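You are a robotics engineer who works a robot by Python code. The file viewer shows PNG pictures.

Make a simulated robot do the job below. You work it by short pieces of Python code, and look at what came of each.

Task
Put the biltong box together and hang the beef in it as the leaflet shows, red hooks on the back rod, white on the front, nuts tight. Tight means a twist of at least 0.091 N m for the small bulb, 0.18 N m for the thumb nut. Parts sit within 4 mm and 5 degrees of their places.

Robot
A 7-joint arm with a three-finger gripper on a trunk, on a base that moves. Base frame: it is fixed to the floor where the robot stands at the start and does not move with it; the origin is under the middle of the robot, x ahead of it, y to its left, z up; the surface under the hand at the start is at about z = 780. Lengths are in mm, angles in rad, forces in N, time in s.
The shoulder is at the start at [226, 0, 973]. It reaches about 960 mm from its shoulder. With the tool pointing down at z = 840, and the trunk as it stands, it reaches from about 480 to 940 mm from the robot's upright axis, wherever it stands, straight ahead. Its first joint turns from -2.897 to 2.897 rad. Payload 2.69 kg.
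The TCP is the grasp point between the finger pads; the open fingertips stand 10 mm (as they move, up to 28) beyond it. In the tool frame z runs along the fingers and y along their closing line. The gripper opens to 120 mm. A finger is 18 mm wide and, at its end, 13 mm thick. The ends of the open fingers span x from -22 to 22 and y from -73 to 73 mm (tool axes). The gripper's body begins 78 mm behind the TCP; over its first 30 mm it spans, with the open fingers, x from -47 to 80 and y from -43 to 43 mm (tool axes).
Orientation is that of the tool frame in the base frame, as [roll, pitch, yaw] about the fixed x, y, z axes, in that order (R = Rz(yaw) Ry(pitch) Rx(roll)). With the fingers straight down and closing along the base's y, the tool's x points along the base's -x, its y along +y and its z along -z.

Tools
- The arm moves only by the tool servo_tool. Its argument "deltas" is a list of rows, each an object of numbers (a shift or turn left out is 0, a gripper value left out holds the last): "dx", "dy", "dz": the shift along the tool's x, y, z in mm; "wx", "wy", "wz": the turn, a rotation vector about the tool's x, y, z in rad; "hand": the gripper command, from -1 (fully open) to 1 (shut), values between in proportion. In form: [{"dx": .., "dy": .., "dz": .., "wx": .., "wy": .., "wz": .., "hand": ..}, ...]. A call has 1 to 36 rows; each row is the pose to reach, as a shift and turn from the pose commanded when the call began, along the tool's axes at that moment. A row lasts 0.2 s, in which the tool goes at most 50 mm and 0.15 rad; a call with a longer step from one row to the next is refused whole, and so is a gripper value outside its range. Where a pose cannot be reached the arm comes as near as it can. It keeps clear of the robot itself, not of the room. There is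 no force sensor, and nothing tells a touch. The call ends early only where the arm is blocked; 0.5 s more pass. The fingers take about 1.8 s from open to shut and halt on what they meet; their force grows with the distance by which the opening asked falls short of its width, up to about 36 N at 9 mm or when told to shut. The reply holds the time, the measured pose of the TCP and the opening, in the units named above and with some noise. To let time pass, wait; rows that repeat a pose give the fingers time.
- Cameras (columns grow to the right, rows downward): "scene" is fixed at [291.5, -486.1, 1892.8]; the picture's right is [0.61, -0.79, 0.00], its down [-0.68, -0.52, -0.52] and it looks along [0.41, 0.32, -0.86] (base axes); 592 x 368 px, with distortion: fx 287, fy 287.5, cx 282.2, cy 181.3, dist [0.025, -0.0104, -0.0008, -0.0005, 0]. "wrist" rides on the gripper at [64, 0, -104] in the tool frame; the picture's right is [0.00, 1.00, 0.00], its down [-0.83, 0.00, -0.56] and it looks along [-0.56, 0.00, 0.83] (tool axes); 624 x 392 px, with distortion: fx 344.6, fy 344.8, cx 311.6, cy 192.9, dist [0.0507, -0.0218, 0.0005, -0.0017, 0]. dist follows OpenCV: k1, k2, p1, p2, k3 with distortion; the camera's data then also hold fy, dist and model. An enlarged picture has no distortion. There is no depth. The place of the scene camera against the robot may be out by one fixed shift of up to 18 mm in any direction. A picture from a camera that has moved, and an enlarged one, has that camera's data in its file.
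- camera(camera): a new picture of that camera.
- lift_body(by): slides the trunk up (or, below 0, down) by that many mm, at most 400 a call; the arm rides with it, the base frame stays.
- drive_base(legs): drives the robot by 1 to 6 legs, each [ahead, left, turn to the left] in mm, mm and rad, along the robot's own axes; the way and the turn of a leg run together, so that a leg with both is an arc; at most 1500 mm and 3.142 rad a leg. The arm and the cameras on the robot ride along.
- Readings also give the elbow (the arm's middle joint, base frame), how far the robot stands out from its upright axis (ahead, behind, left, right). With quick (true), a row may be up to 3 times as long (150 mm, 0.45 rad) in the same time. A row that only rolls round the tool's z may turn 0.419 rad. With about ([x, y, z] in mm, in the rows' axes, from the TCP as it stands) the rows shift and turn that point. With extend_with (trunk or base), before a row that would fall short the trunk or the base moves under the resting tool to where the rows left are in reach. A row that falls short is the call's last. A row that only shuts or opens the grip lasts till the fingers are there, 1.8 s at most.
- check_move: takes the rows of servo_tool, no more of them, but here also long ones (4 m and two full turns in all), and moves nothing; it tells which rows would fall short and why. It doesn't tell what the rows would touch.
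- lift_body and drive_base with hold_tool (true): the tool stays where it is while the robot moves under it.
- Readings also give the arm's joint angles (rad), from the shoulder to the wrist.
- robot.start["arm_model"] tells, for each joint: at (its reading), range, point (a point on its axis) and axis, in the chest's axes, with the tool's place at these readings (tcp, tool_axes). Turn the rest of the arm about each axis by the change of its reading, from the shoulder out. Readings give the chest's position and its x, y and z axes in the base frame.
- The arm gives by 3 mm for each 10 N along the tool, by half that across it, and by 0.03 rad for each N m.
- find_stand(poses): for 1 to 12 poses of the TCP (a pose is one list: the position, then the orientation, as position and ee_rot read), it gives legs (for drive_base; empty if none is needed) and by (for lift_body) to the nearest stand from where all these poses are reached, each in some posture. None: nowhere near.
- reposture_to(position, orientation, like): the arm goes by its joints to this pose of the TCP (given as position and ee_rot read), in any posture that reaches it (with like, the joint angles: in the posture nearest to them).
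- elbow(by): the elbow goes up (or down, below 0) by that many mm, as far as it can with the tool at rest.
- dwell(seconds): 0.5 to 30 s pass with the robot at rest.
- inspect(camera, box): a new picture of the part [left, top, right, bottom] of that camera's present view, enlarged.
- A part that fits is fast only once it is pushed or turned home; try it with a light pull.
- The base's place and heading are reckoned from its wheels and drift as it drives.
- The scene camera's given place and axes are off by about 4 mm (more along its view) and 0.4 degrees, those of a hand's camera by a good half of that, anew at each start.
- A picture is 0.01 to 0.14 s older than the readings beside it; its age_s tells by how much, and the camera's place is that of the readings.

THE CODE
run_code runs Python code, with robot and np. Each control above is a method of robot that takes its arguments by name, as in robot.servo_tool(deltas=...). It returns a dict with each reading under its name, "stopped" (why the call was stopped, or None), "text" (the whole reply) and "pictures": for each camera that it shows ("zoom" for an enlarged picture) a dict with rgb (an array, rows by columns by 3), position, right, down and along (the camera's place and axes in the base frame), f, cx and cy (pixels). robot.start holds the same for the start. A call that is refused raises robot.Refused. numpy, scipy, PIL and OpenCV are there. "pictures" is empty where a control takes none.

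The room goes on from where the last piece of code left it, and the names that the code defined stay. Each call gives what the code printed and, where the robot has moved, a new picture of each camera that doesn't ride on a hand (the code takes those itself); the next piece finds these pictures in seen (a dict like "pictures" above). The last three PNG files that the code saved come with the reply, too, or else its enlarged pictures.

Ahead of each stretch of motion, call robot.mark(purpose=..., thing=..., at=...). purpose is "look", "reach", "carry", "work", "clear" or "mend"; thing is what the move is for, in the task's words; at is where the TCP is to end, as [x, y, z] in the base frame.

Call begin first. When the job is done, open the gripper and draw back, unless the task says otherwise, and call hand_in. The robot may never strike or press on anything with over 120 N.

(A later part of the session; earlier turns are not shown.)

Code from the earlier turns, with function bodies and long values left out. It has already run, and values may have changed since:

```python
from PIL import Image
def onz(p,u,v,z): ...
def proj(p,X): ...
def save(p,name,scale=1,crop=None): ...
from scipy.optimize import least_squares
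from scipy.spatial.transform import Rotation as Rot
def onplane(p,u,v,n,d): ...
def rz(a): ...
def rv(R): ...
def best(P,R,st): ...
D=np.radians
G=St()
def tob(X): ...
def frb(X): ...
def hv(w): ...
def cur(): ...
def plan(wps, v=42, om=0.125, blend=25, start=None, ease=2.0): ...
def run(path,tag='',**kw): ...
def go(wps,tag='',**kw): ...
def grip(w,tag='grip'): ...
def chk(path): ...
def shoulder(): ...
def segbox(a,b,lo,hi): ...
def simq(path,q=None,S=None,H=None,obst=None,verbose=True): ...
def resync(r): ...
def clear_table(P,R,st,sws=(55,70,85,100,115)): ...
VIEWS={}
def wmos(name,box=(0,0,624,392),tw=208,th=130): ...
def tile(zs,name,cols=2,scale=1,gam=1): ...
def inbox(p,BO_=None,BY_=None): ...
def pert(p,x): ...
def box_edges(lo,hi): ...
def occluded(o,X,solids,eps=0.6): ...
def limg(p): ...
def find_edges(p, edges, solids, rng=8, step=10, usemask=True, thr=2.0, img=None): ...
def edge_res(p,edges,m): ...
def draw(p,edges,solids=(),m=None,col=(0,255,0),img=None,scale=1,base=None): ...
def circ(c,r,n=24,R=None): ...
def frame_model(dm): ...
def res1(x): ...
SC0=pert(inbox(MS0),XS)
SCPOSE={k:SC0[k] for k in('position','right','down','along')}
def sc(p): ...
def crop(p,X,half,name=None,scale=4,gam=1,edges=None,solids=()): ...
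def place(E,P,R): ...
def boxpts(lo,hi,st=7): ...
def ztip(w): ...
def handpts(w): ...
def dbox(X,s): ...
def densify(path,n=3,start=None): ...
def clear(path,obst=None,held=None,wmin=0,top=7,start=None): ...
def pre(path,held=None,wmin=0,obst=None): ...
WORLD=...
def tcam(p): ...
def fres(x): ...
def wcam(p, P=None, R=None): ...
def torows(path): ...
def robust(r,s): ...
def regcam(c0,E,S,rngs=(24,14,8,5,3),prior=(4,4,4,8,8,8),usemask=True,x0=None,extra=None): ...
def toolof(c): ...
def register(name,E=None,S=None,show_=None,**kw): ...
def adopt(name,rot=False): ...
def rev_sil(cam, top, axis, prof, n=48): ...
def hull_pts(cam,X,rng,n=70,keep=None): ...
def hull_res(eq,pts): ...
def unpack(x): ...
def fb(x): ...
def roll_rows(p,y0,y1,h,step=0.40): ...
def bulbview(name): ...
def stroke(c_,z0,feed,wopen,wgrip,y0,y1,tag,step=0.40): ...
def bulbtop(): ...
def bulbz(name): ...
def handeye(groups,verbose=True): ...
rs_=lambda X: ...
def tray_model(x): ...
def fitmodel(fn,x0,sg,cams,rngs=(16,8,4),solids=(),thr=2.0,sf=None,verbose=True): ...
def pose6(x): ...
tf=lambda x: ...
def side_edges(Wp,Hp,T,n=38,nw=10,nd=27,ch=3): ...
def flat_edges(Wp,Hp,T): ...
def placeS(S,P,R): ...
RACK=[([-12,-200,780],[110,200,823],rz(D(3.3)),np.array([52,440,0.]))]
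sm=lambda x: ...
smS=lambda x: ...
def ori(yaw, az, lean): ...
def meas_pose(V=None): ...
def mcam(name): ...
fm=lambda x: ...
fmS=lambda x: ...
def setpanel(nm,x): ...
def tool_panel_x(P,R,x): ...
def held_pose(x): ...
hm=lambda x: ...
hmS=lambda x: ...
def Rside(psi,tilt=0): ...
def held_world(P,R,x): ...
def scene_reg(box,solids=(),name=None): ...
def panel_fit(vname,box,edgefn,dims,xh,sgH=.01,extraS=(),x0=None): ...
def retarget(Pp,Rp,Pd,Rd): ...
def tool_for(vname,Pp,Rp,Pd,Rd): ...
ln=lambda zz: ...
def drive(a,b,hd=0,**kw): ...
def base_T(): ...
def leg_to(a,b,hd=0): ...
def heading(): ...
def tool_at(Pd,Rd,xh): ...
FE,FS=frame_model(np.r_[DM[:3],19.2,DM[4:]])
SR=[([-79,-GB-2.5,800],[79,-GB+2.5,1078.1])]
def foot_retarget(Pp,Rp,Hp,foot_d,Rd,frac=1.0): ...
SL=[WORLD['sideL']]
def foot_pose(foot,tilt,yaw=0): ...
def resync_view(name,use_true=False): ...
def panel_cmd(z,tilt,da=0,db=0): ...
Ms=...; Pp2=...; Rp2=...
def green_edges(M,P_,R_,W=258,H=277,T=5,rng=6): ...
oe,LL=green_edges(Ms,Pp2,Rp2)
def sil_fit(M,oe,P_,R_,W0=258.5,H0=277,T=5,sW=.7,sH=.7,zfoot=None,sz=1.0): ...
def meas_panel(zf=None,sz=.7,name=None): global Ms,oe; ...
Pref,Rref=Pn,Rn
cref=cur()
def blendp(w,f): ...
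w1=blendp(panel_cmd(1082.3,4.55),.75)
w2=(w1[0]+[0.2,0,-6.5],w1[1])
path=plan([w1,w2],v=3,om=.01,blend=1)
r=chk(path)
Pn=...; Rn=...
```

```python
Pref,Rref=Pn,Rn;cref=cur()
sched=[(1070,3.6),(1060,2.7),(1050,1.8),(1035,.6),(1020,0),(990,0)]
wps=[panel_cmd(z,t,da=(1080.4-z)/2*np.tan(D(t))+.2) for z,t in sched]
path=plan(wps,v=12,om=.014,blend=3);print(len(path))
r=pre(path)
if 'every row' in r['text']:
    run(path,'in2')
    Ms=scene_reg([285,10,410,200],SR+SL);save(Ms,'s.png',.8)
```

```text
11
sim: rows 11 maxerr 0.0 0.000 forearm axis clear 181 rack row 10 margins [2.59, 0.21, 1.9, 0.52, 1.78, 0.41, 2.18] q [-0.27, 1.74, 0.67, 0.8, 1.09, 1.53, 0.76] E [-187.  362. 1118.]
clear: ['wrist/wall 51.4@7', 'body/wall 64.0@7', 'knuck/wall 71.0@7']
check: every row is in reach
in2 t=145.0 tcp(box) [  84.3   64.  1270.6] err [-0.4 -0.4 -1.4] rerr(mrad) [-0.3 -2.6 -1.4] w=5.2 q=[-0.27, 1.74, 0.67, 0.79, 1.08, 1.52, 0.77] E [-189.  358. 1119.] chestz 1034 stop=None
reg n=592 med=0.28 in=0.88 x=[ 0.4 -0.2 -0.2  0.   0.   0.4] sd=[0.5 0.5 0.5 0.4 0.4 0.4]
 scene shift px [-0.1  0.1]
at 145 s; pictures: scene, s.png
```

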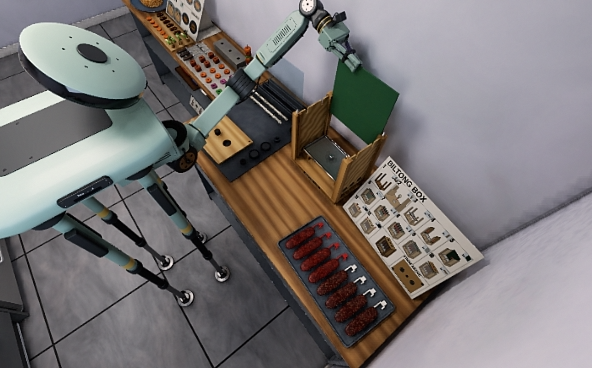

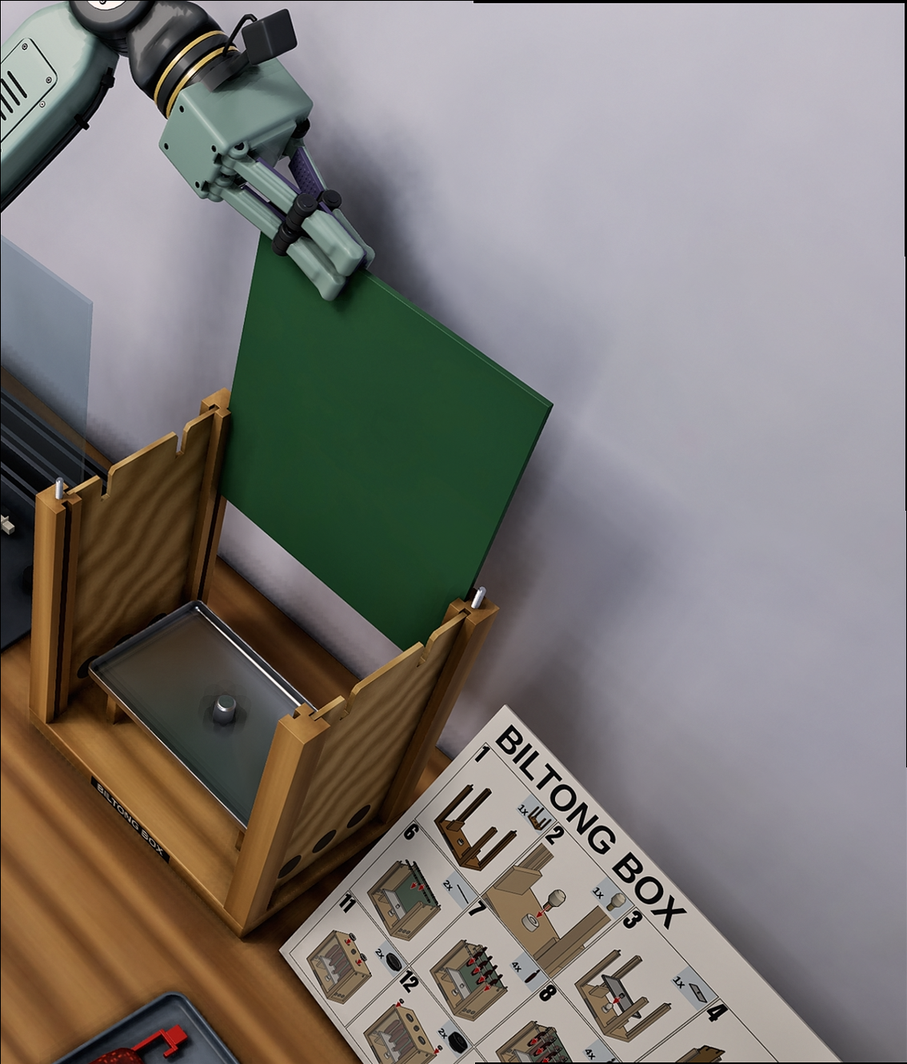

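```python
for zf in (806,804,802):
    w=panel_cmd(zf,0,da=.2)
    path=plan([w],v=28,om=.02);r=pre(path);print(zf,w[0],len(path))
```

```text
sim: rows 9 maxerr 0.1 0.000 forearm axis clear 49 rack row 8 margins [2.44, 0.44, 1.8, 0.79, 1.69, 0.49, 2.2] q [-0.42, 1.33, 0.76, 1.23, 1.17, 1.37, 0.8] E [-195.  412.  968.]
clear: ['body/BL 0.8@8', 'knuck/BL 3.2@8', 'knuck/sideL 8.8@8', 'body/sideL 9.6@8', 'fing/BL 32.1@8', 'fing/sideL 42.5@8', 'wrist/wall 51.4@4']
check: every row is in reach
806 [  84.7   64.4 1088. ] 9
sim: rows 9 maxerr 0.1 0.000 forearm axis clear 47 rack row 8 margins [2.44, 0.44, 1.8, 0.79, 1.69, 0.49, 2.2] q [-0.42, 1.33, 0.76, 1.24, 1.17, 1.37, 0.81] E [-195.  412.  966.]
clear: ['body/BL -1.2@8', 'knuck/BL 1.2@8', 'knuck/sideL 6.8@8', 'body/sideL 9.1@8', 'fing/BL 32.1@8', 'fing/sideL 42.5@8', 'wrist/window 51.0@8']
check: every row is in reach
804 [  84.7   64.4 1086. ] 9
sim: rows 9 maxerr 0.1 0.000 forearm axis clear 46 rack row 8 margins [2.44, 0.44, 1.8, 0.79, 1.69, 0.49, 2.2] q [-0.42, 1.32, 0.76, 1.24, 1.17, 1.37, 0.81] E [-196.  412.  965.]
clear: ['body/BL -1.2@8', 'knuck/BL 0.1@8', 'knuck/sideL 4.8@8', 'body/sideL 8.8@8', 'fing/BL 32.1@8', 'fing/sideL 42.5@7', 'wrist/window 49.1@8']
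check: every row is in reach
802 [  84.7   64.4 1084. ] 9
at 145 s; pictures: scene
```

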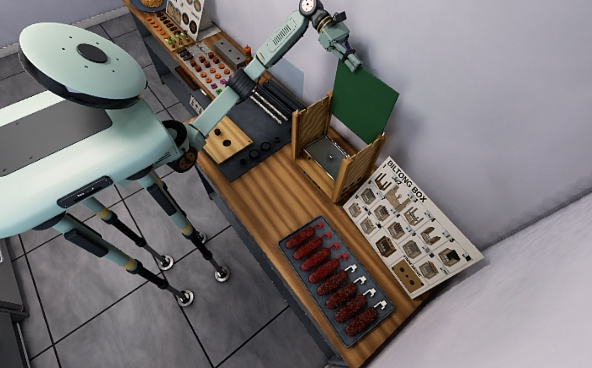

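```python
w=panel_cmd(807.5,0,da=.2)
path=plan([w],v=26,om=.02,ease=2.5)
run(path,'down')
Ms=scene_reg([285,50,410,200],SR+SL);crop(Ms,[87,110,1090],130,name='s.png',scale=4)
```

```text
down t=147.4 tcp(box) [  85.7   64.7 1089.2] err [ 1.   0.4 -0.3] rerr(mrad) [-3.3  0.8  4.9] w=5.2 q=[-0.41, 1.34, 0.76, 1.22, 1.16, 1.37, 0.8] E [-194.  409.  966.] chestz 1028 stop=None
reg n=541 med=0.32 in=0.86 x=[ 0.3 -0.1 -0.1 -0.   0.   0.3] sd=[0.5 0.5 0.5 0.5 0.5 0.5]
 scene shift px [-0.1  0.1]
at 147 s; pictures: scene, s.png
```

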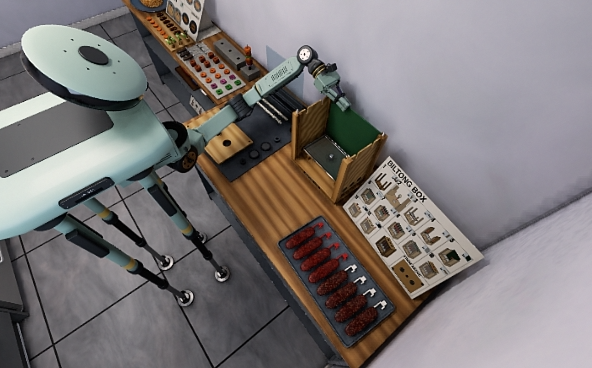

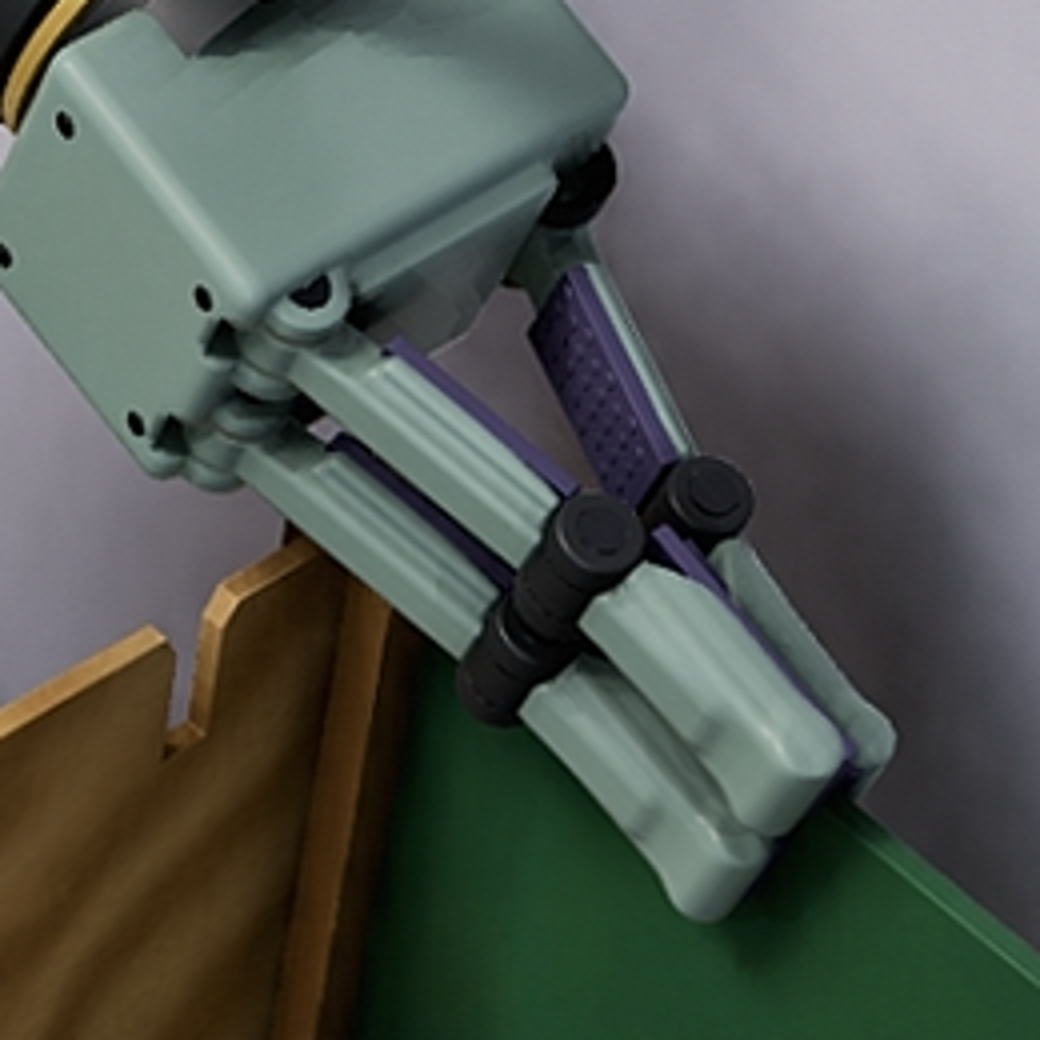

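```python
q=crop(Ms,[87,110,1090],130,scale=4);p,R=cur()
for uv in [(150,476),(245,312),(62,58),(215,488),(495,722),(705,918)]:
    for yy in (43,35,22,12):
        n=R[:,1];X=onplane(q,*uv,n,n@p+yy);print(uv,yy,np.round(R.T@(X-p),1),np.round(X,1))
```

```text
(150, 476) 43 [-20.8  43.  -84.3] [  41.5  150.8 1096.3]
(150, 476) 35 [-32.3  35.  -88.4] [  49.5  158.3 1086.6]
(150, 476) 22 [-51.   22.  -94.9] [  62.4  170.5 1070.9]
(150, 476) 12 [ -65.4   12.  -100. ] [  72.4  179.9 1058.9]
(245, 312) 43 [ 25.2  43.  -83.5] [  41.5  135.6 1139.7]
(245, 312) 35 [ 14.2  35.  -87.6] [  49.5  142.9 1130.6]
(245, 312) 22 [ -3.6  22.  -94.2] [  62.5  154.8 1115.7]
(245, 312) 12 [-17.3  12.  -99.2] [  72.4  163.9 1104.3]
(62, 58) 43 [  28.4   43.  -132.9] [  41.4  181.5 1158.3]
(62, 58) 35 [  17.5   35.  -137.6] [  49.4  189.3 1149.4]
(62, 58) 22 [  -0.2   22.  -145.1] [  62.3  202.1 1134.9]
(62, 58) 12 [ -13.9   12.  -150.9] [  72.3  212.  1123.8]
(215, 488) 43 [ -9.   43.  -73.1] [  41.5  136.4 1104. ]
(215, 488) 35 [-20.3  35.  -77. ] [  49.5  143.7 1094.4]
(215, 488) 22 [-38.8  22.  -83.3] [  62.5  155.6 1078.9]
(215, 488) 12 [-53.   12.  -88.2] [  72.4  164.8 1066.9]
(495, 722) 43 [ 11.   43.  -10.7] [  41.7   71.  1103.3]
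(495, 722) 35 [ -0.1  35.  -13.9] [  49.7   77.5 1093.7]
(495, 722) 22 [-18.2  22.  -19. ] [  62.6   88.1 1078.2]
(495, 722) 12 [-32.2  12.  -22.9] [  72.6   96.2 1066.2]
(705, 918) 43 [22.2 43.  36.1] [  41.8   23.  1099.2]
(705, 918) 35 [11.2 35.  33.5] [  49.8   28.9 1089.6]
(705, 918) 22 [-6.7 22.  29.3] [  62.8   38.6 1073.9]
(705, 918) 12 [-20.4  12.   26.1] [  72.8   46.  1061.9]
at 147 s; pictures: none, as the robot has not moved
```

```python
print({k:np.round(tob(v['P']),0).tolist() for k,v in VIEWS.items()})
print(SC0['rgb'].shape, SC0['position'], SCPOSE)
S0=sc(SC0)
crop(S0,[5,490,800],(190,160),name='s.png',scale=4)
print(WORLD.keys(), RACK)
```

```text
{'v1': [-194.0, -202.0, 1152.0], 'v2': [-81.0, 280.0, 911.0], 'v3': [-83.0, 275.0, 837.0], 'v4': [-85.0, 276.0, 839.0], 'v5': [5.0, 1.0, 885.0], 'v6': [1.0, 2.0, 868.0], 'v7': [-3.0, 3.0, 872.0], 'v8': [-1.0, 2.0, 862.0], 'v9': [-0.0, 1.0, 858.0], 'v10': [1.0, -0.0, 855.0], 'v11': [-0.0, 0.0, 853.0], 'v12': [0.0, 0.0, 852.0], 'v13': [0.0, -0.0, 850.0], 'v14': [0.0, -2.0, 851.0], 'v15': [-107.0, 464.0, 869.0], 'v16': [-98.0, 430.0, 819.0], 'v17': [-185.0, -3.0, 916.0], 'v18': [1.0, -2.0, 901.0], 'v19': [63.0, 331.0, 1127.0], 'v20': [68.0, 364.0, 1063.0], 'v21': [68.0, 364.0, 1063.0], 'v22': [8.0, -138.0, 1372.0], 'v23': [12.0, -136.0, 1363.0], 'v24': [14.0, -136.0, 1353.0], 'v25': [11.0, -136.0, 1081.0], 'v26': [55.0, 556.0, 1119.0], 'v27': [59.0, 560.0, 1062.0], 'v28': [57.0, 560.0, 1063.0], 'v29': [20.0, 136.0, 1371.0], 'v30': [18.0, 137.0, 1362.0], 'v31': [21.0, 136.0, 1080.0], 'v32': [123.0, 536.0, 1139.0], 'v33': [136.0, 513.0, 1063.0], 'v34': [136.0, 514.0, 1088.0], 'v35': [47.0, 391.0, 1387.0], 'v36': [49.0, 125.0, 1387.0], 'v37': [54.0, 68.0, 1371.0], 'v38': [54.0, 68.0, 1371.0], 'v39': [57.0, 64.0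, 1364.0], 'v40': [61.0, 66.0, 1358.0], 'v41': [61.0, 65.0, 1362.0]}
(2042, 1678, 3) [-606.8 -457.6 1881. ] {'position': array([-606.8, -457.6, 1881. ]), 'right': array([ 0.8, -0.6, -0. ]), 'down': array([-0.5, -0.7, -0.5]), 'along': array([ 0.3,  0.4, -0.9])}
dict_keys(['FL', 'FR', 'BL', 'BR', 'studF', 'studB', 'base', 'supL', 'supR', 'table', 'wall', 'rwall', 'window', 'leaflet', 'bulb', 'tray', 'knob', 'sideR', 'sideL', 'skewer']) [([-12, -200, 780], [110, 200, 823], array([[ 1. , -0.1,  0. ],
       [ 0.1,  1. ,  0. ],
       [ 0. ,  0. ,  1. ]]), array([ 52., 440.,   0.]))]
at 147 s; pictures: s.png
```

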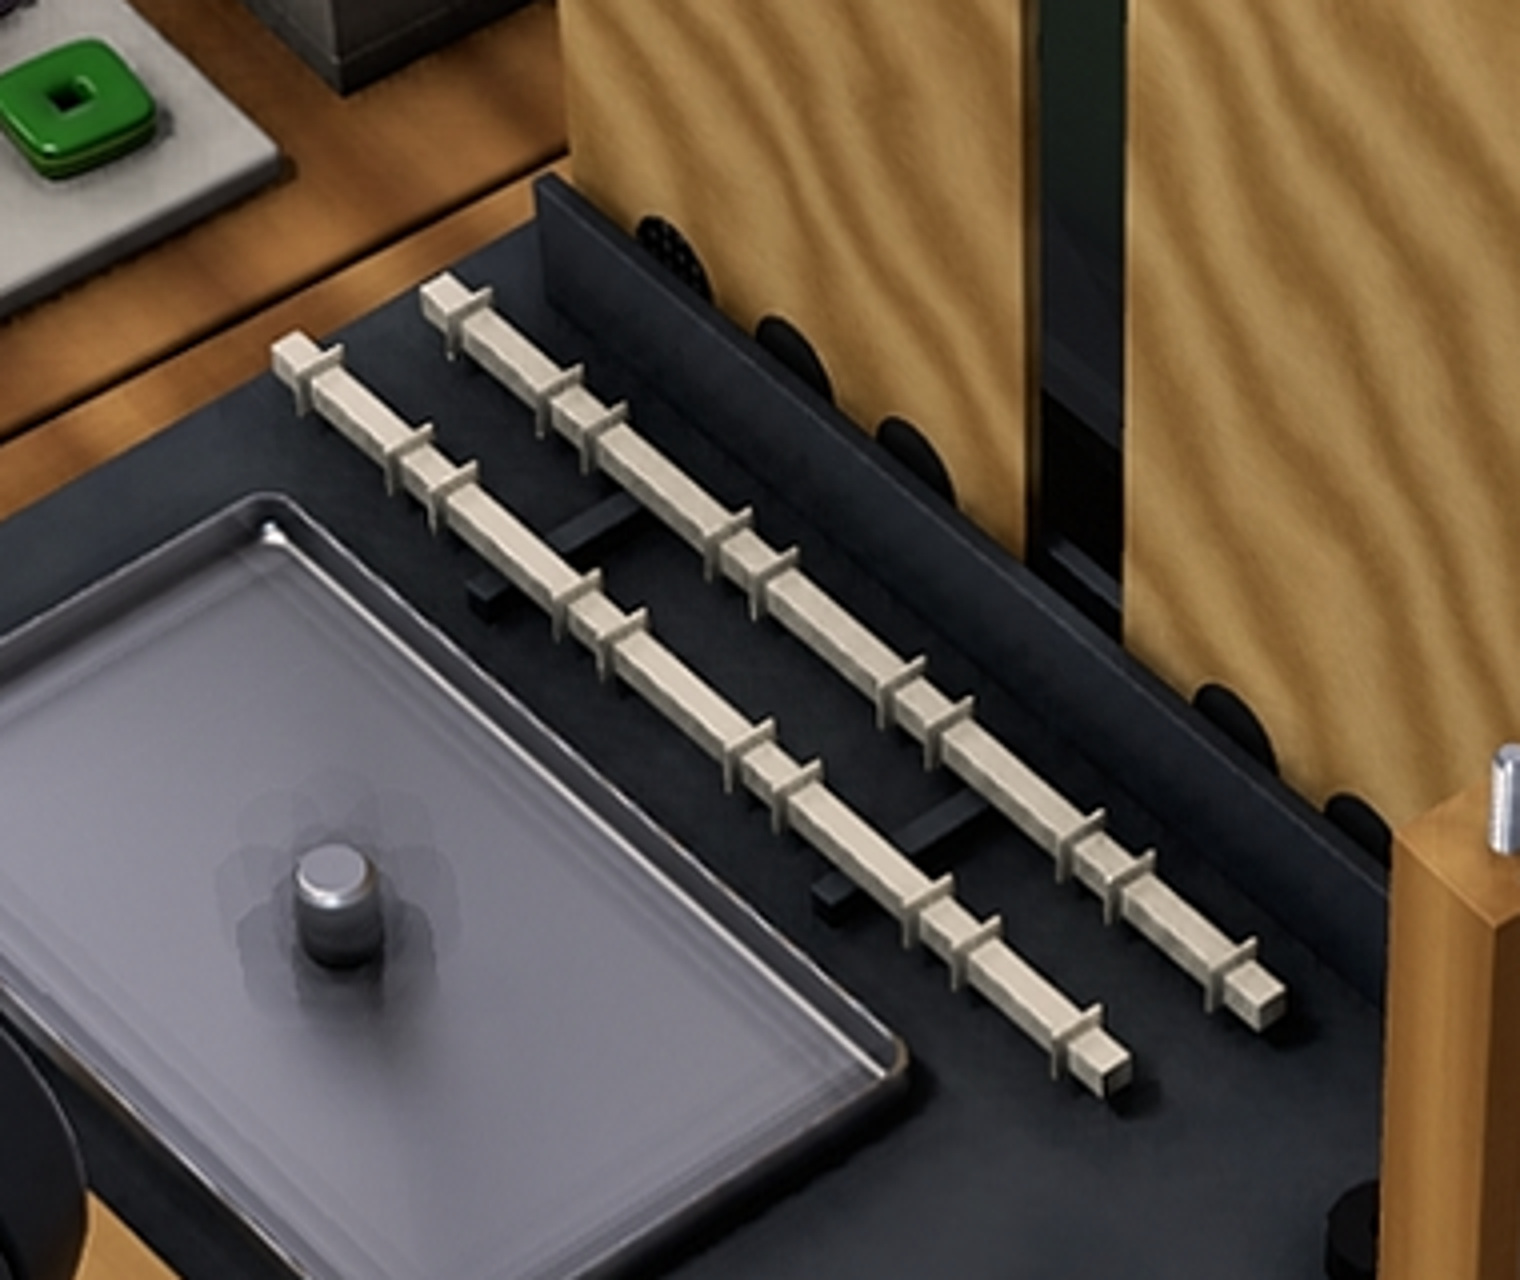

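```python
zs=[]
for v in ['v15','v16','v19','v26','v32','v35']:
    q=mcam(v);im=Image.fromarray(q['rgb']).resize((780,490));zs.append(np.array(im))
tile(zs,'s.png',cols=2)
```

```text
at 147 s; pictures: s.png
```

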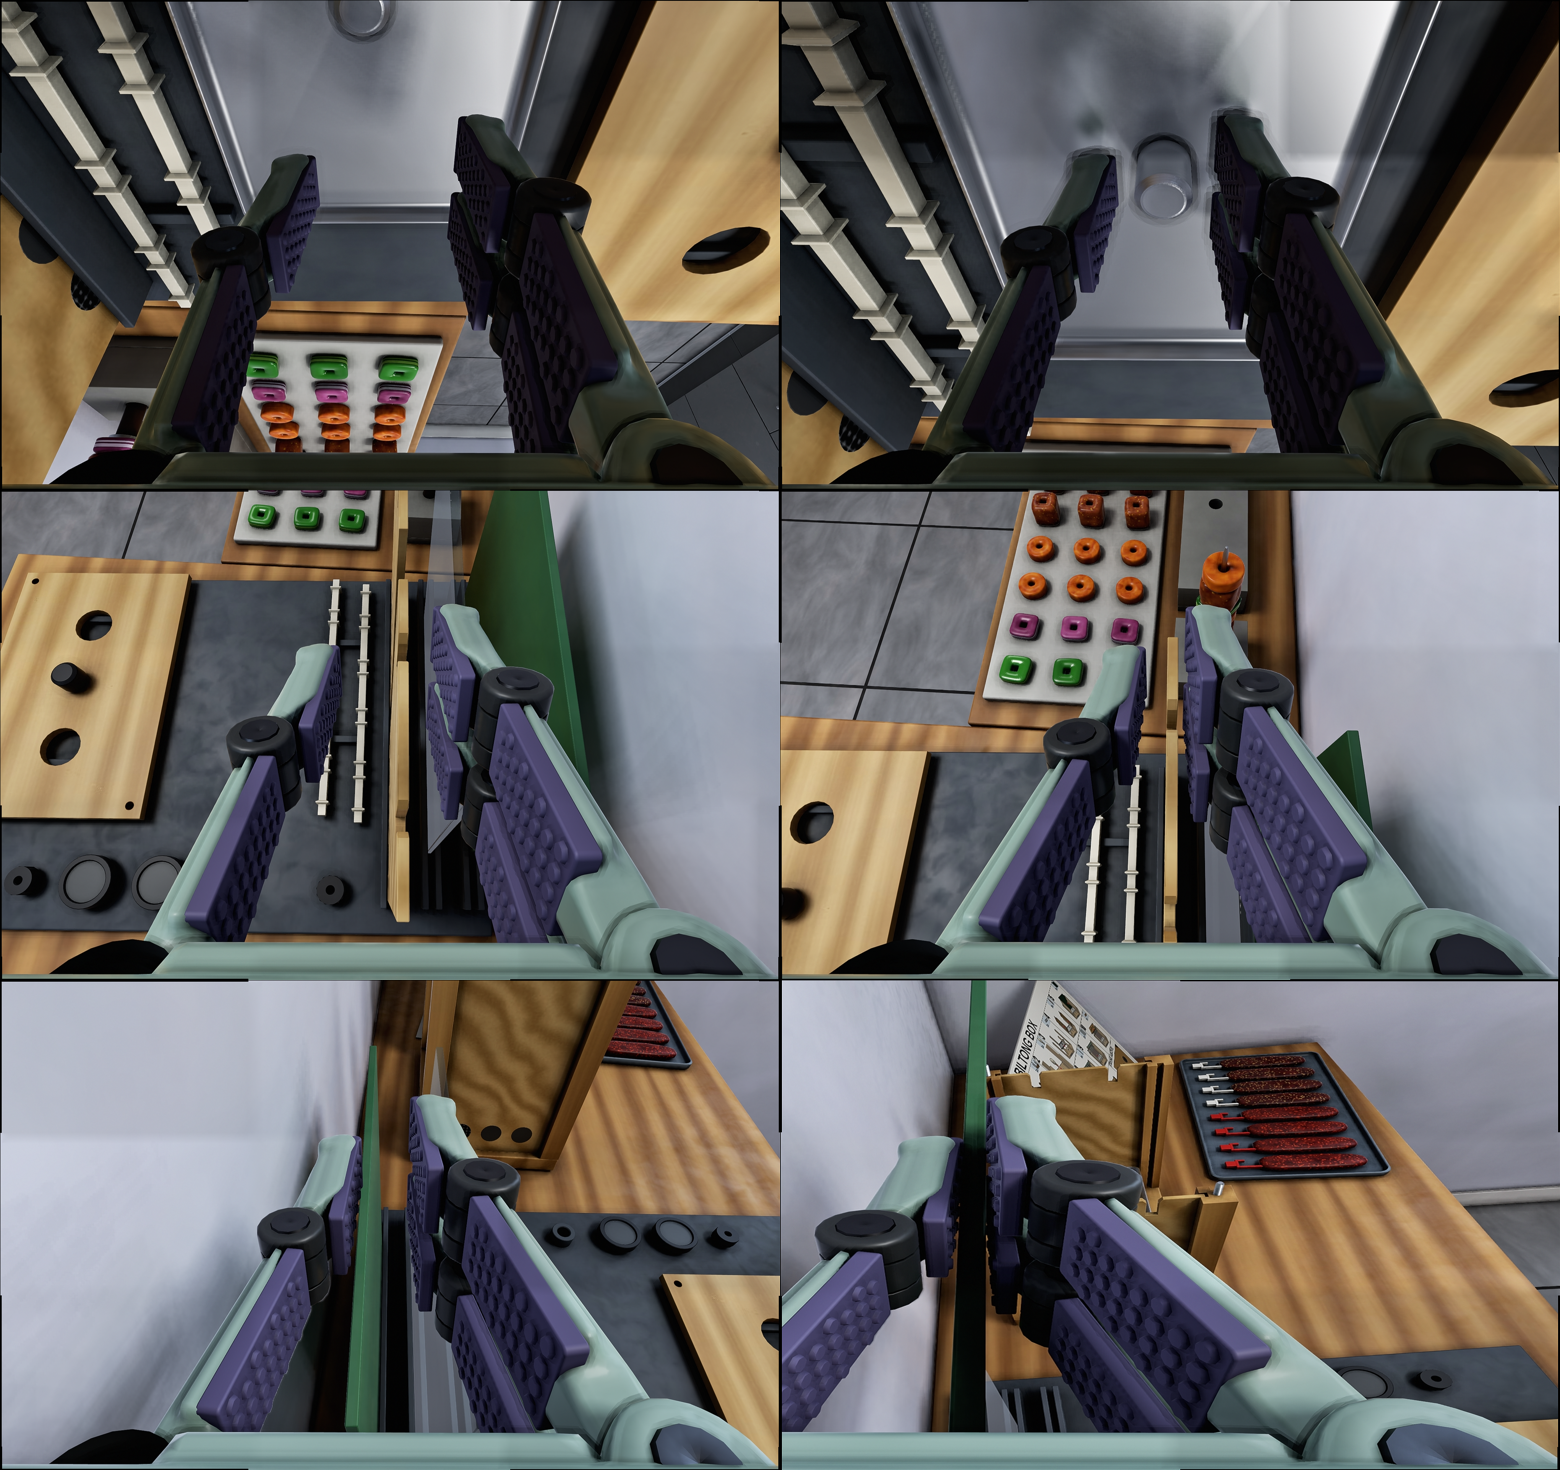

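```python
def rod_parts(L=284,e=131,s1=29,s2=87,g=8,tc=2,C=14,B=8):
    S=[([-B/2,-L/2,-B/2],[B/2,L/2,B/2])]
    for y in [e,s1-g,s1+g,s2-g,s2+g]:
        for sg in(-1,1): S.append(([-C/2,sg*y-tc/2,-C/2],[C/2,sg*y+tc/2,C/2]))
    return sum([box_edges(*s) for s in S],[]),S
# first guesses by points
q=crop(S0,[5,490,800],(190,160),scale=4)
for nm,pts in [('r1',[(290,335),(1117,1050)]),('r2',[(440,275),(1272,985)])]:
    print(nm,[np.round(onz(q,*p_,800),1) for p_ in pts])
col1=[(340,347),(430,426),(473,464),(597,571),(645,610),(770,721),(819,761),(947,876),(997,917),(1098,1006)]
X=np.array([onz(q,*p_,803) for p_ in col1]);print(np.round(X[:,1]-X[:,1].mean(),1),X.mean(0))
col2=[(490,288),(580,367),(623,403),(749,509),(796,549),(922,658),(970,698),(1100,810),(1150,851),(1253,939)]
X=np.array([onz(q,*p_,803) for p_ in col2]);print(np.round(X[:,1]-X[:,1].mean(),1),X.mean(0))
```

```text
r1 [array([-22.4, 632.5, 800. ]), array([ -5.8, 349.2, 800. ])]
r2 [array([ 15.1, 628. , 800. ]), array([ 30.8, 343.8, 800. ])]
[ 130.2   97.2   81.5   37.7   21.7  -21.9  -37.9  -81.4  -97.2 -130.1] [-10.3 489.2 803. ]
[ 130.2   97.    81.8   37.7   21.5  -21.9  -37.9  -81.1  -97.  -130.2] [ 26.7 484.4 803. ]
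at 147 s; pictures: none, as the robot has not moved
```

```python
def rod_parts(L=284,e=130.2,s1=29.8,s2=89.3,g=8,tc=2,C=14,B=8):
    S=[([-B/2,-L/2,-B/2],[B/2,L/2,B/2])]
    for y in [e,s1-g,s1+g,s2-g,s2+g]:
        for sg in(-1,1): S.append(([-C/2,sg*y-tc/2,-C/2],[C/2,sg*y+tc/2,C/2]))
    return sum([box_edges(*s) for s in S],[]),S
def rodsE(x,k=0):
    E_,S_=rod_parts(L=x[6],C=x[7],B=x[8]);R_=rz(x[3]/1000);out=[]
    for P_ in (np.array(x[:3]),np.array(x[:3])+R_@[x[4],x[5],0]):
        out+=place(E_,P_,R_) if k==0 else placeS(S_,P_,R_)
    return out
S0['mask']=False
xr,ms=fitmodel(rodsE,[-17.5,489,796,56,37,-7,284,14,8],[3,3,.01,10,2,3,2,1,.5],[S0],rngs=(3,2,2),sf=lambda x:rodsE(x,1))
zs=[]
for v in ['v15','v16','v19']:
    c=mcam(v);zs.append(np.array(Image.fromarray(draw(c,rodsE(xr),rodsE(xr,1))).resize((930,585))))
zs.append(np.array(Image.fromarray(draw(crop(S0,[5,490,800],(190,120),scale=2.4),rodsE(xr),rodsE(xr,1)))))
tile(zs,'s.png',cols=2)
```

```text
fit [450] [0.28] [-16.125, 489.686, 796.0, 55.38, 36.642, -6.865, 285.947, 12.595, 7.741] sd [0.134, 0.255, 0.01, 1.165, 0.194, 0.35, 0.872, 0.197, 0.181]
at 147 s; pictures: s.png
```

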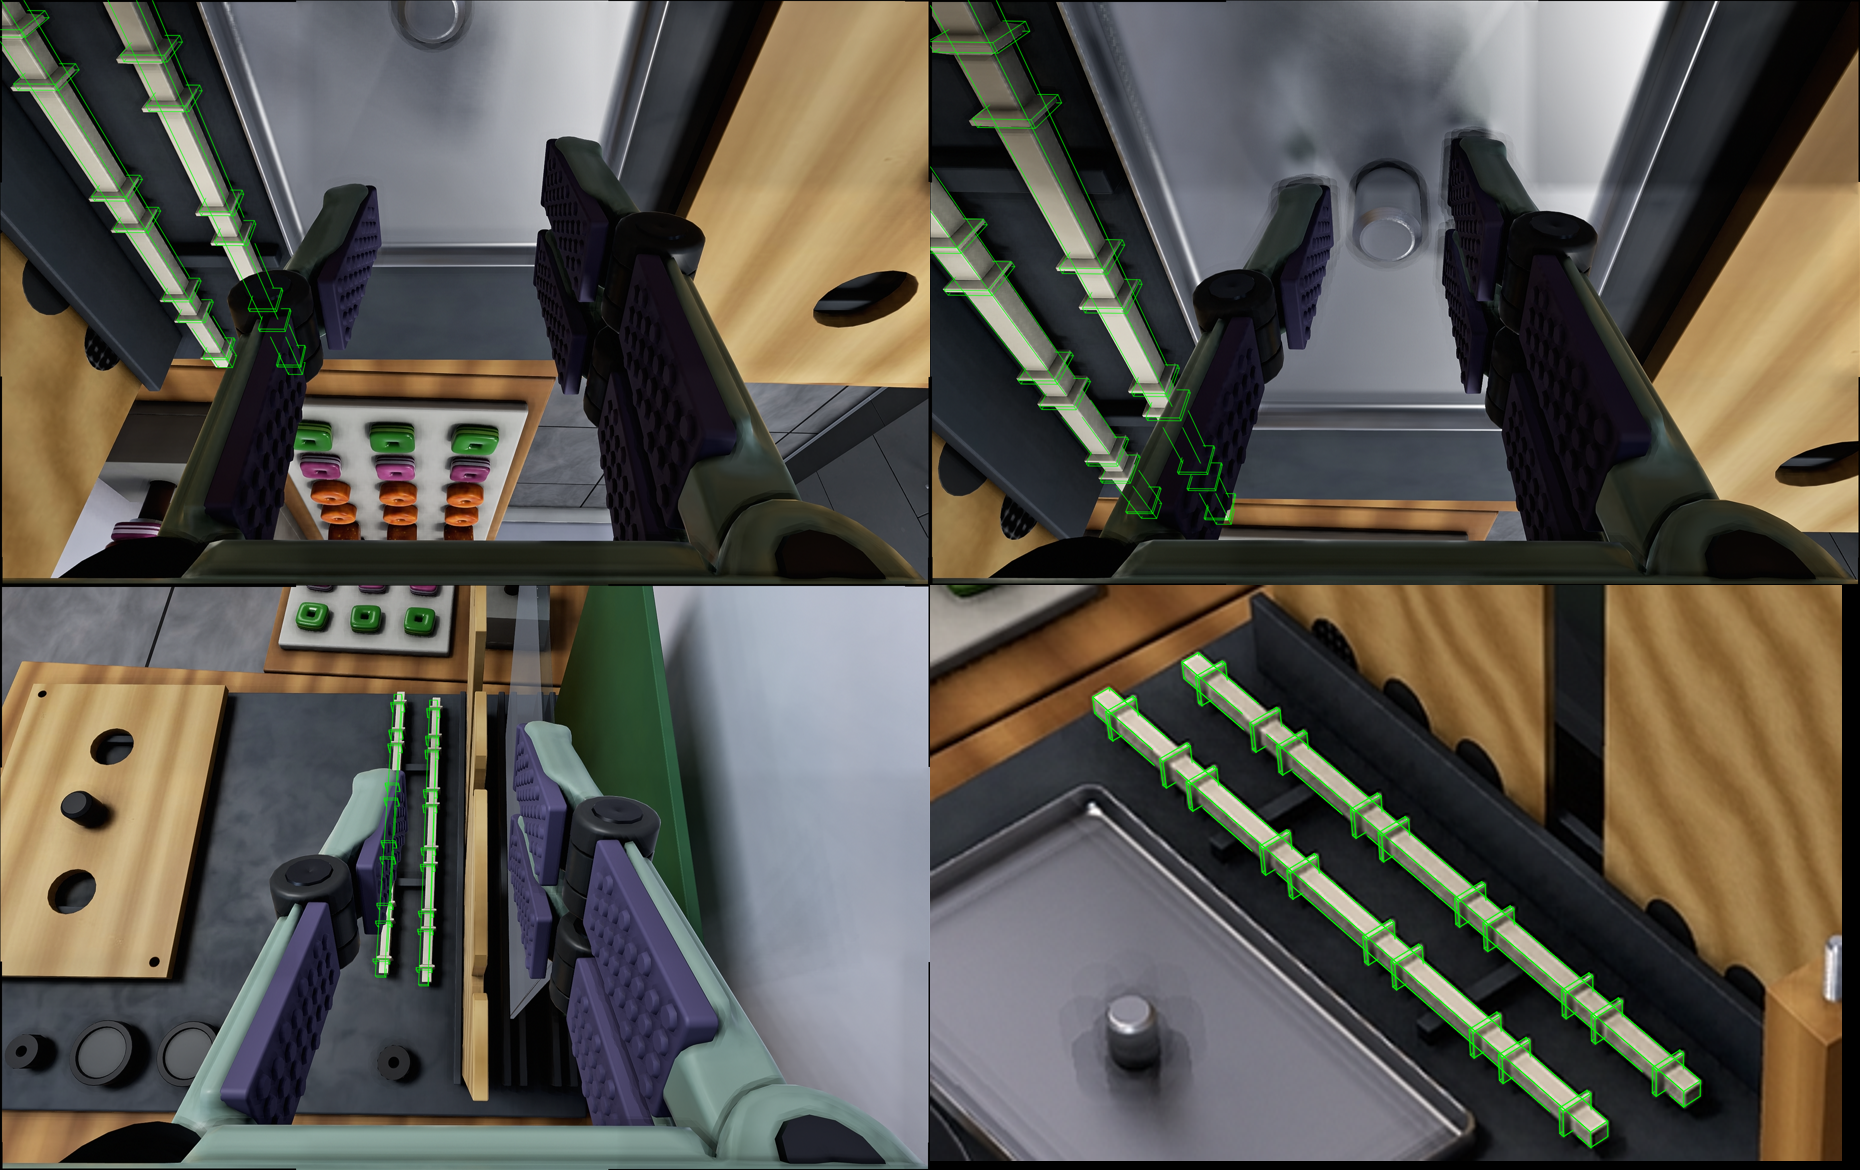

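```python
for v in ['v15','v16','v19']:
    c=mcam(v)
    def fE(x,k=0):
        E_,S_=rod_parts(L=x[6],C=x[7],B=x[8],tc=x[9]);R_=rz(x[3]/1000);out=[]
        for P_ in (np.array(x[:3]),np.array(x[:3])+R_@[x[4],x[5],0]):
            out+=place(E_,P_,R_) if k==0 else placeS(S_,P_,R_)
        return out
    x,ms=fitmodel(fE,[-16,489.5,796,56,37,-7,284.5,14,8,2],[3,3,3,10,.3,.5,1,1,.5,.3],[c],rngs=(12,6,4,2),sf=lambda x:fE(x,1))
q=crop(S0,[5,490,800],(190,160),scale=4)
R_=rz(.056);C0=np.array([-16.1,489.7,0])
for uv,z in [((548,305),782),((1380,1003),782),((548,180),823),((1385,888),823),((535,182),823)]:
    X=onz(q,*uv,z);print(uv,np.round(X,1),'rel rod1',np.round(R_.T@(X-C0),1))
c=mcam('v19');crop(c,[30,480,800],(160,330),name='s.png',scale=2,gam=.6)
```

```text
fit [519] [0.29] [-14.024, 490.897, 795.185, 55.699, 36.596, -6.815, 284.5, 12.898, 7.598, 1.303] sd [0.067, 0.08, 0.104, 0.508, 0.052, 0.053, 1.0, 0.05, 0.037, 0.048]
fit [599] [0.35] [-13.845, 490.883, 793.907, 57.275, 36.543, -6.92, 284.733, 12.931, 7.588, 1.385] sd [0.046, 0.048, 0.067, 0.406, 0.053, 0.055, 0.816, 0.041, 0.031, 0.04]
fit [471] [0.47] [-13.883, 490.681, 799.701, 53.798, 36.986, -7.145, 284.285, 7.956, 7.802, 1.886] sd [0.154, 0.291, 0.598, 0.551, 0.13, 0.223, 0.598, 0.141, 0.123, 0.206]
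(548, 305) [ 39.3 622.7 782. ] rel rod1 [ 62.8 129.7 782. ]
(1380, 1003) [ 56.3 339.1 782. ] rel rod1 [  63.9 -154.4  782. ]
(548, 180) [ 38.2 615.4 823. ] rel rod1 [ 61.2 122.5 823. ]
(1385, 888) [ 52.2 333.7 823. ] rel rod1 [  59.5 -159.6  823. ]
(535, 182) [ 35.5 616.7 823. ] rel rod1 [ 58.7 123.9 823. ]
at 147 s; pictures: s.png
```

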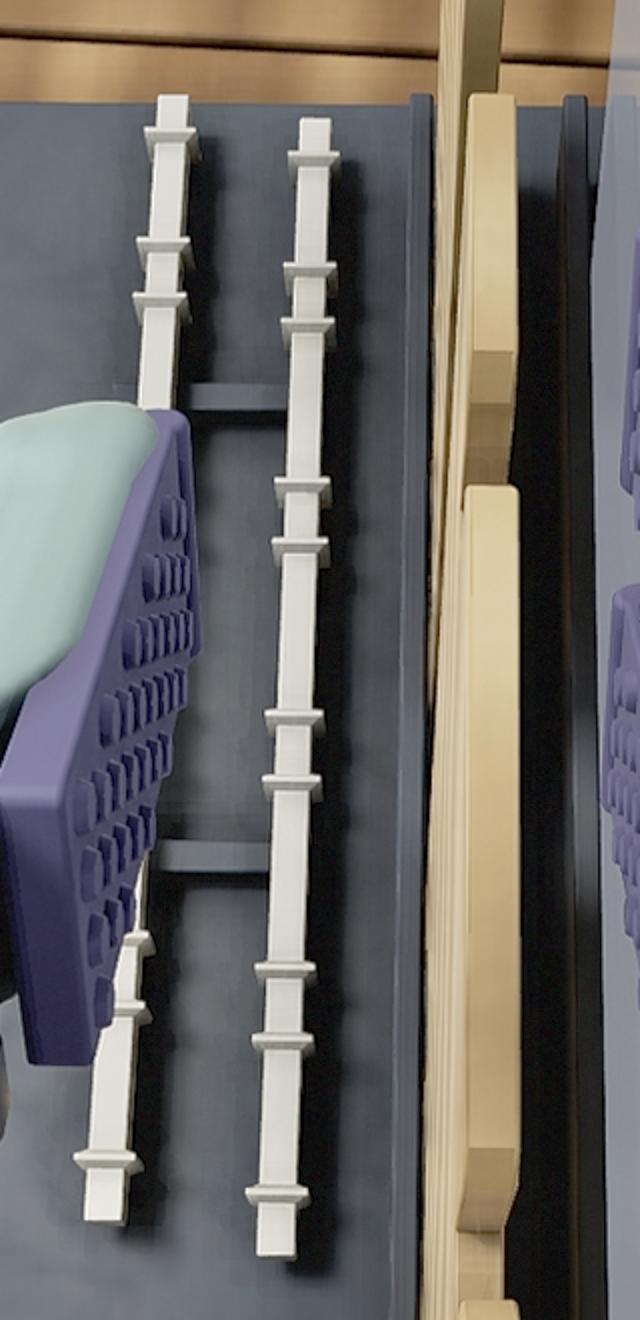

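```python
X0_,h0=base_T();st=(*tob(X0_)[:2],np.degrees(h0-G.BY),1031.6);print(st)
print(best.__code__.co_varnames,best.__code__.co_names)
for lean in (0,10,15,20,25):
    R=ori(90,90,lean)
    for P in ([40,12,1112],[40,12,1073],[-40,12,1112],[-14,499,816]):
        print(lean,P,best(np.array(P,float),R,(st[0],st[1],0,1031.6)))
```

```text
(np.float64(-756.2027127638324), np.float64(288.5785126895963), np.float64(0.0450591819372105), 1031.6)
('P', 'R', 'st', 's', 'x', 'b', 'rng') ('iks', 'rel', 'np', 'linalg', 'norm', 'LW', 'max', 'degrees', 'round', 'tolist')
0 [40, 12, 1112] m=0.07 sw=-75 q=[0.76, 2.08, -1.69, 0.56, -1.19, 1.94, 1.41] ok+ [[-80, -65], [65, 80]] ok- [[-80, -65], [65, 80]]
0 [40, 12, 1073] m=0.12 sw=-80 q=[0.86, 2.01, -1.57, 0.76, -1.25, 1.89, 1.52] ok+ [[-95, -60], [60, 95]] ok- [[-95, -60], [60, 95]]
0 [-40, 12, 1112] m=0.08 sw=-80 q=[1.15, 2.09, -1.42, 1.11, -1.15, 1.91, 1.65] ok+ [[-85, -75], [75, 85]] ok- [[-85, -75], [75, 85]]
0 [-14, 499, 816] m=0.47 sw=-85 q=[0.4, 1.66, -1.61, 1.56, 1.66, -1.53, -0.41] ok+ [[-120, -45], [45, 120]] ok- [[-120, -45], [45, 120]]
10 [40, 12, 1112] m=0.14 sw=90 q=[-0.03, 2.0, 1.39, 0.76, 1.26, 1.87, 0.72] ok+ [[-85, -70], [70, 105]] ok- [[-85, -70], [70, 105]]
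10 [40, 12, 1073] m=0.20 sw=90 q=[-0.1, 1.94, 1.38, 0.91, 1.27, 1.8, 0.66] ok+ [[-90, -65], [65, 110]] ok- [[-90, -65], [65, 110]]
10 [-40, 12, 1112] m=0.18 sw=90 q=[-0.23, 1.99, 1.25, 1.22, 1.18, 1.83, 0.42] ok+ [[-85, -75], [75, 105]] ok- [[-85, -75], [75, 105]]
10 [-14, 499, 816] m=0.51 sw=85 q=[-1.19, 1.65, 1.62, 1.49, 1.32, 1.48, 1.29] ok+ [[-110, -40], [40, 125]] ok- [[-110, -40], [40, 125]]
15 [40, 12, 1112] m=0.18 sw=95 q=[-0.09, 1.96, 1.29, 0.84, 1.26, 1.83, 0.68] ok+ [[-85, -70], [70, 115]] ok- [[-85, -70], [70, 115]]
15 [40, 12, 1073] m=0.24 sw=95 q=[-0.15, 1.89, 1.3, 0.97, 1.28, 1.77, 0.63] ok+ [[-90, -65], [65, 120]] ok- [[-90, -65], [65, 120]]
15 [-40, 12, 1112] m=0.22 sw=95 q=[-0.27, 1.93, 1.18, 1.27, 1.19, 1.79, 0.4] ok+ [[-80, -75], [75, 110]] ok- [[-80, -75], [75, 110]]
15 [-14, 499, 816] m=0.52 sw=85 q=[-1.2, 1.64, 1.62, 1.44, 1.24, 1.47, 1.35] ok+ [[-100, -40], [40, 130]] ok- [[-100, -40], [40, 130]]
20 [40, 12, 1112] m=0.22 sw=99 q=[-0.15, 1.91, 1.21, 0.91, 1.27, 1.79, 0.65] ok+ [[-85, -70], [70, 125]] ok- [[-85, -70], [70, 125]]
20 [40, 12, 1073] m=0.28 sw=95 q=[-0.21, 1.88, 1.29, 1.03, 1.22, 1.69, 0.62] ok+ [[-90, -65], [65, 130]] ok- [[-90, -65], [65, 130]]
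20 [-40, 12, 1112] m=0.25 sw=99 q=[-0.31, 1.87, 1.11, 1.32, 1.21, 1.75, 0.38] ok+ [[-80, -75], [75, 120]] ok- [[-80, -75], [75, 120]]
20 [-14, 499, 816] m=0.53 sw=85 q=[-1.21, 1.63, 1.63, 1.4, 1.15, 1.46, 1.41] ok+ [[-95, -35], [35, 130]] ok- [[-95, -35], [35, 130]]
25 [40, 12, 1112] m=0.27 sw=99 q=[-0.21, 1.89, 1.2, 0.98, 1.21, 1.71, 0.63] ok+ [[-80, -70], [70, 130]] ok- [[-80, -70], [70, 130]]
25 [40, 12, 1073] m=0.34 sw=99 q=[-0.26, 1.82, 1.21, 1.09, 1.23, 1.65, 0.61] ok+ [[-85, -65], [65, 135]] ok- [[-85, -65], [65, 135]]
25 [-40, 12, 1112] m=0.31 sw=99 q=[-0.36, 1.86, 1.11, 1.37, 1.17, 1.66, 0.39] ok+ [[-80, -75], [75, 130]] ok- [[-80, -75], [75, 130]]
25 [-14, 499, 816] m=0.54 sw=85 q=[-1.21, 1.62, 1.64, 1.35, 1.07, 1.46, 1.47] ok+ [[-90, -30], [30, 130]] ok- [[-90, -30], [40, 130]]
at 147 s; pictures: none, as the robot has not moved
```

```python
WORLD['rack']=([-8,-200,780],[110,200,821],RACK[0][2],RACK[0][3]) if 'rack' not in WORLD else WORLD['rack']
print(WORLD['window'])
RR=ori(90,90,15)
ROD1=np.array([-14.2,490.8,794.5]);ROD2=ROD1+rz(.056)@[36.6,-6.9,0]
def rod_grasp(C,yaw=.056,z=816.7):
    return C+rz(yaw)@[-.45,-6.5,0]+[0,(z-C[2])*np.tan(D(15)),z-C[2]]
g1=rod_grasp(ROD1);print(g1)
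wd=panel_cmd(802.5,0,da=.2);p0,R0=wd
pathA=plan([wd],v=4)
rel=[(p0,R0,hv(20))]
ap=g1-RR[:,2]*55
pathB=plan([(p0+[0,8,45],R0,20),(np.array([20,200,1165]),ori(90,90,55),22),(np.array([-15,400,1060]),ori(90,90,28),24),(ap+[0,5,50],RR,24),(ap,RR,24)],start=wd,blend=35)
pathB=[(p_,R_,hv(20) if i<3 else hv(24)) for i,(p_,R_,h_) in enumerate(pathB)]
path=pathA+rel+pathB;print(len(path))
r=pre(path)
```

```text
([-2.5, np.float64(-128.4672996063139), np.float64(-276.00012542728933)], [2.5, np.float64(128.4672996063139), 0], array([[ 1. , -0.1, -0. ],
       [ 0.1,  1. , -0. ],
       [ 0. , -0. ,  1. ]]), array([  91.6,  445.9, 1058.7]))
[-14.3 490.2 816.7]
23
sim: rows 23 maxerr 0.0 0.000 forearm axis clear 46 rack row 3 margins [1.73, 0.58, 1.43, 1.14, 1.29, 0.0, 1.73] q [-1.13, 1.38, 1.14, 1.43, 1.57, 1.9, 1.28] E [-351.  598.  969.]
clear: ['body/BL -1.2@2', 'knuck/BL 0.1@3', 'knuck/sideL 5.3@3', 'body/sideL 9.0@3', 'fing/BL 28.8@6', 'fing/rack 35.3@22', 'fing/sideL 39.1@8']
check: every row is in reach
at 147 s; pictures: scene
```

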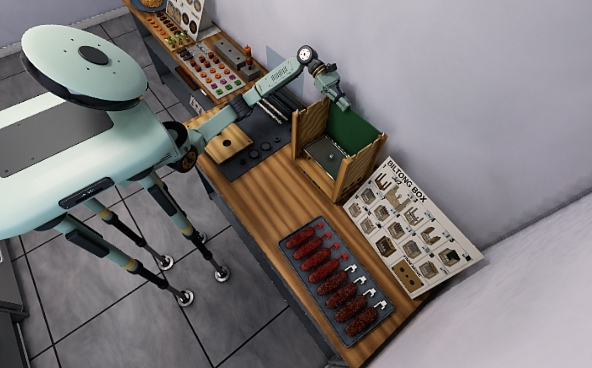

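```python
wd=panel_cmd(803.3,0,da=.2);p0,R0=wd
pathA=plan([wd],v=4);rel=[(p0,R0,hv(20))]
pathB=plan([(p0+[0,8,45],R0,20),(np.array([15,215,1155]),ori(90,90,62),22),(np.array([-15,380,1010]),ori(90,90,36),24),(ap+[0,5,50],RR,24),(ap,RR,24)],start=wd,blend=35)
pathB=[(p_,R_,hv(20) if i<3 else hv(24)) for i,(p_,R_,h_) in enumerate(pathB)]
r=pre(pathA+rel+pathB)
if 'every row' in r['text']:
    run(pathA,'seat')
    robot.mark(purpose='clear',thing='back panel',at=frb(p0+[0,8,45]).tolist())
    run(rel,'release')
    Ms=scene_reg([285,50,410,200],SR+SL);crop(Ms,[87,-40,1080],170,name='s.png',scale=3,edges=place(flat_edges(258.5,277,5)[0],np.array([87,0,1077.6]),np.eye(3)),solids=FS)
```

```text
sim: rows 22 maxerr 0.0 0.000 forearm axis clear 46 rack row 2 margins [1.75, 0.7, 1.48, 1.14, 1.25, 0.0, 1.72] q [-1.12, 1.34, 1.09, 1.43, 1.61, 1.94, 1.28] E [-347.  594.  957.]
clear: ['body/BL -1.2@2', 'knuck/BL 0.5@2', 'knuck/sideL 6.1@2', 'body/sideL 9.0@2', 'fing/BL 29.1@5', 'fing/sideL 34.2@8', 'fing/rack 35.3@21']
check: every row is in reach
seat t=148.2 tcp(box) [  85.6   63.1 1084.9] err [ 0.9 -1.3 -0.4] rerr(mrad) [-3.3  0.8  4.9] w=5.2 q=[-0.42, 1.34, 0.76, 1.22, 1.16, 1.37, 0.81] E [-197.  410.  967.] chestz 1028 stop=None
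release t=149.0 tcp(box) [  84.3   64.1 1084.6] err [-0.4 -0.3 -0.7] rerr(mrad) [ 1.7 -4.2  3.3] w=20.1 q=[-0.42, 1.34, 0.76, 1.23, 1.17, 1.37, 0.8] E [-194.  411.  964.] chestz 1028 stop=None
reg n=544 med=0.31 in=0.87 x=[ 0.4 -0.1 -0.1 -0.   0.   0.3] sd=[0.5 0.5 0.5 0.5 0.5 0.5]
 scene shift px [-0.1  0.1]
at 149 s; pictures: scene, s.png
```

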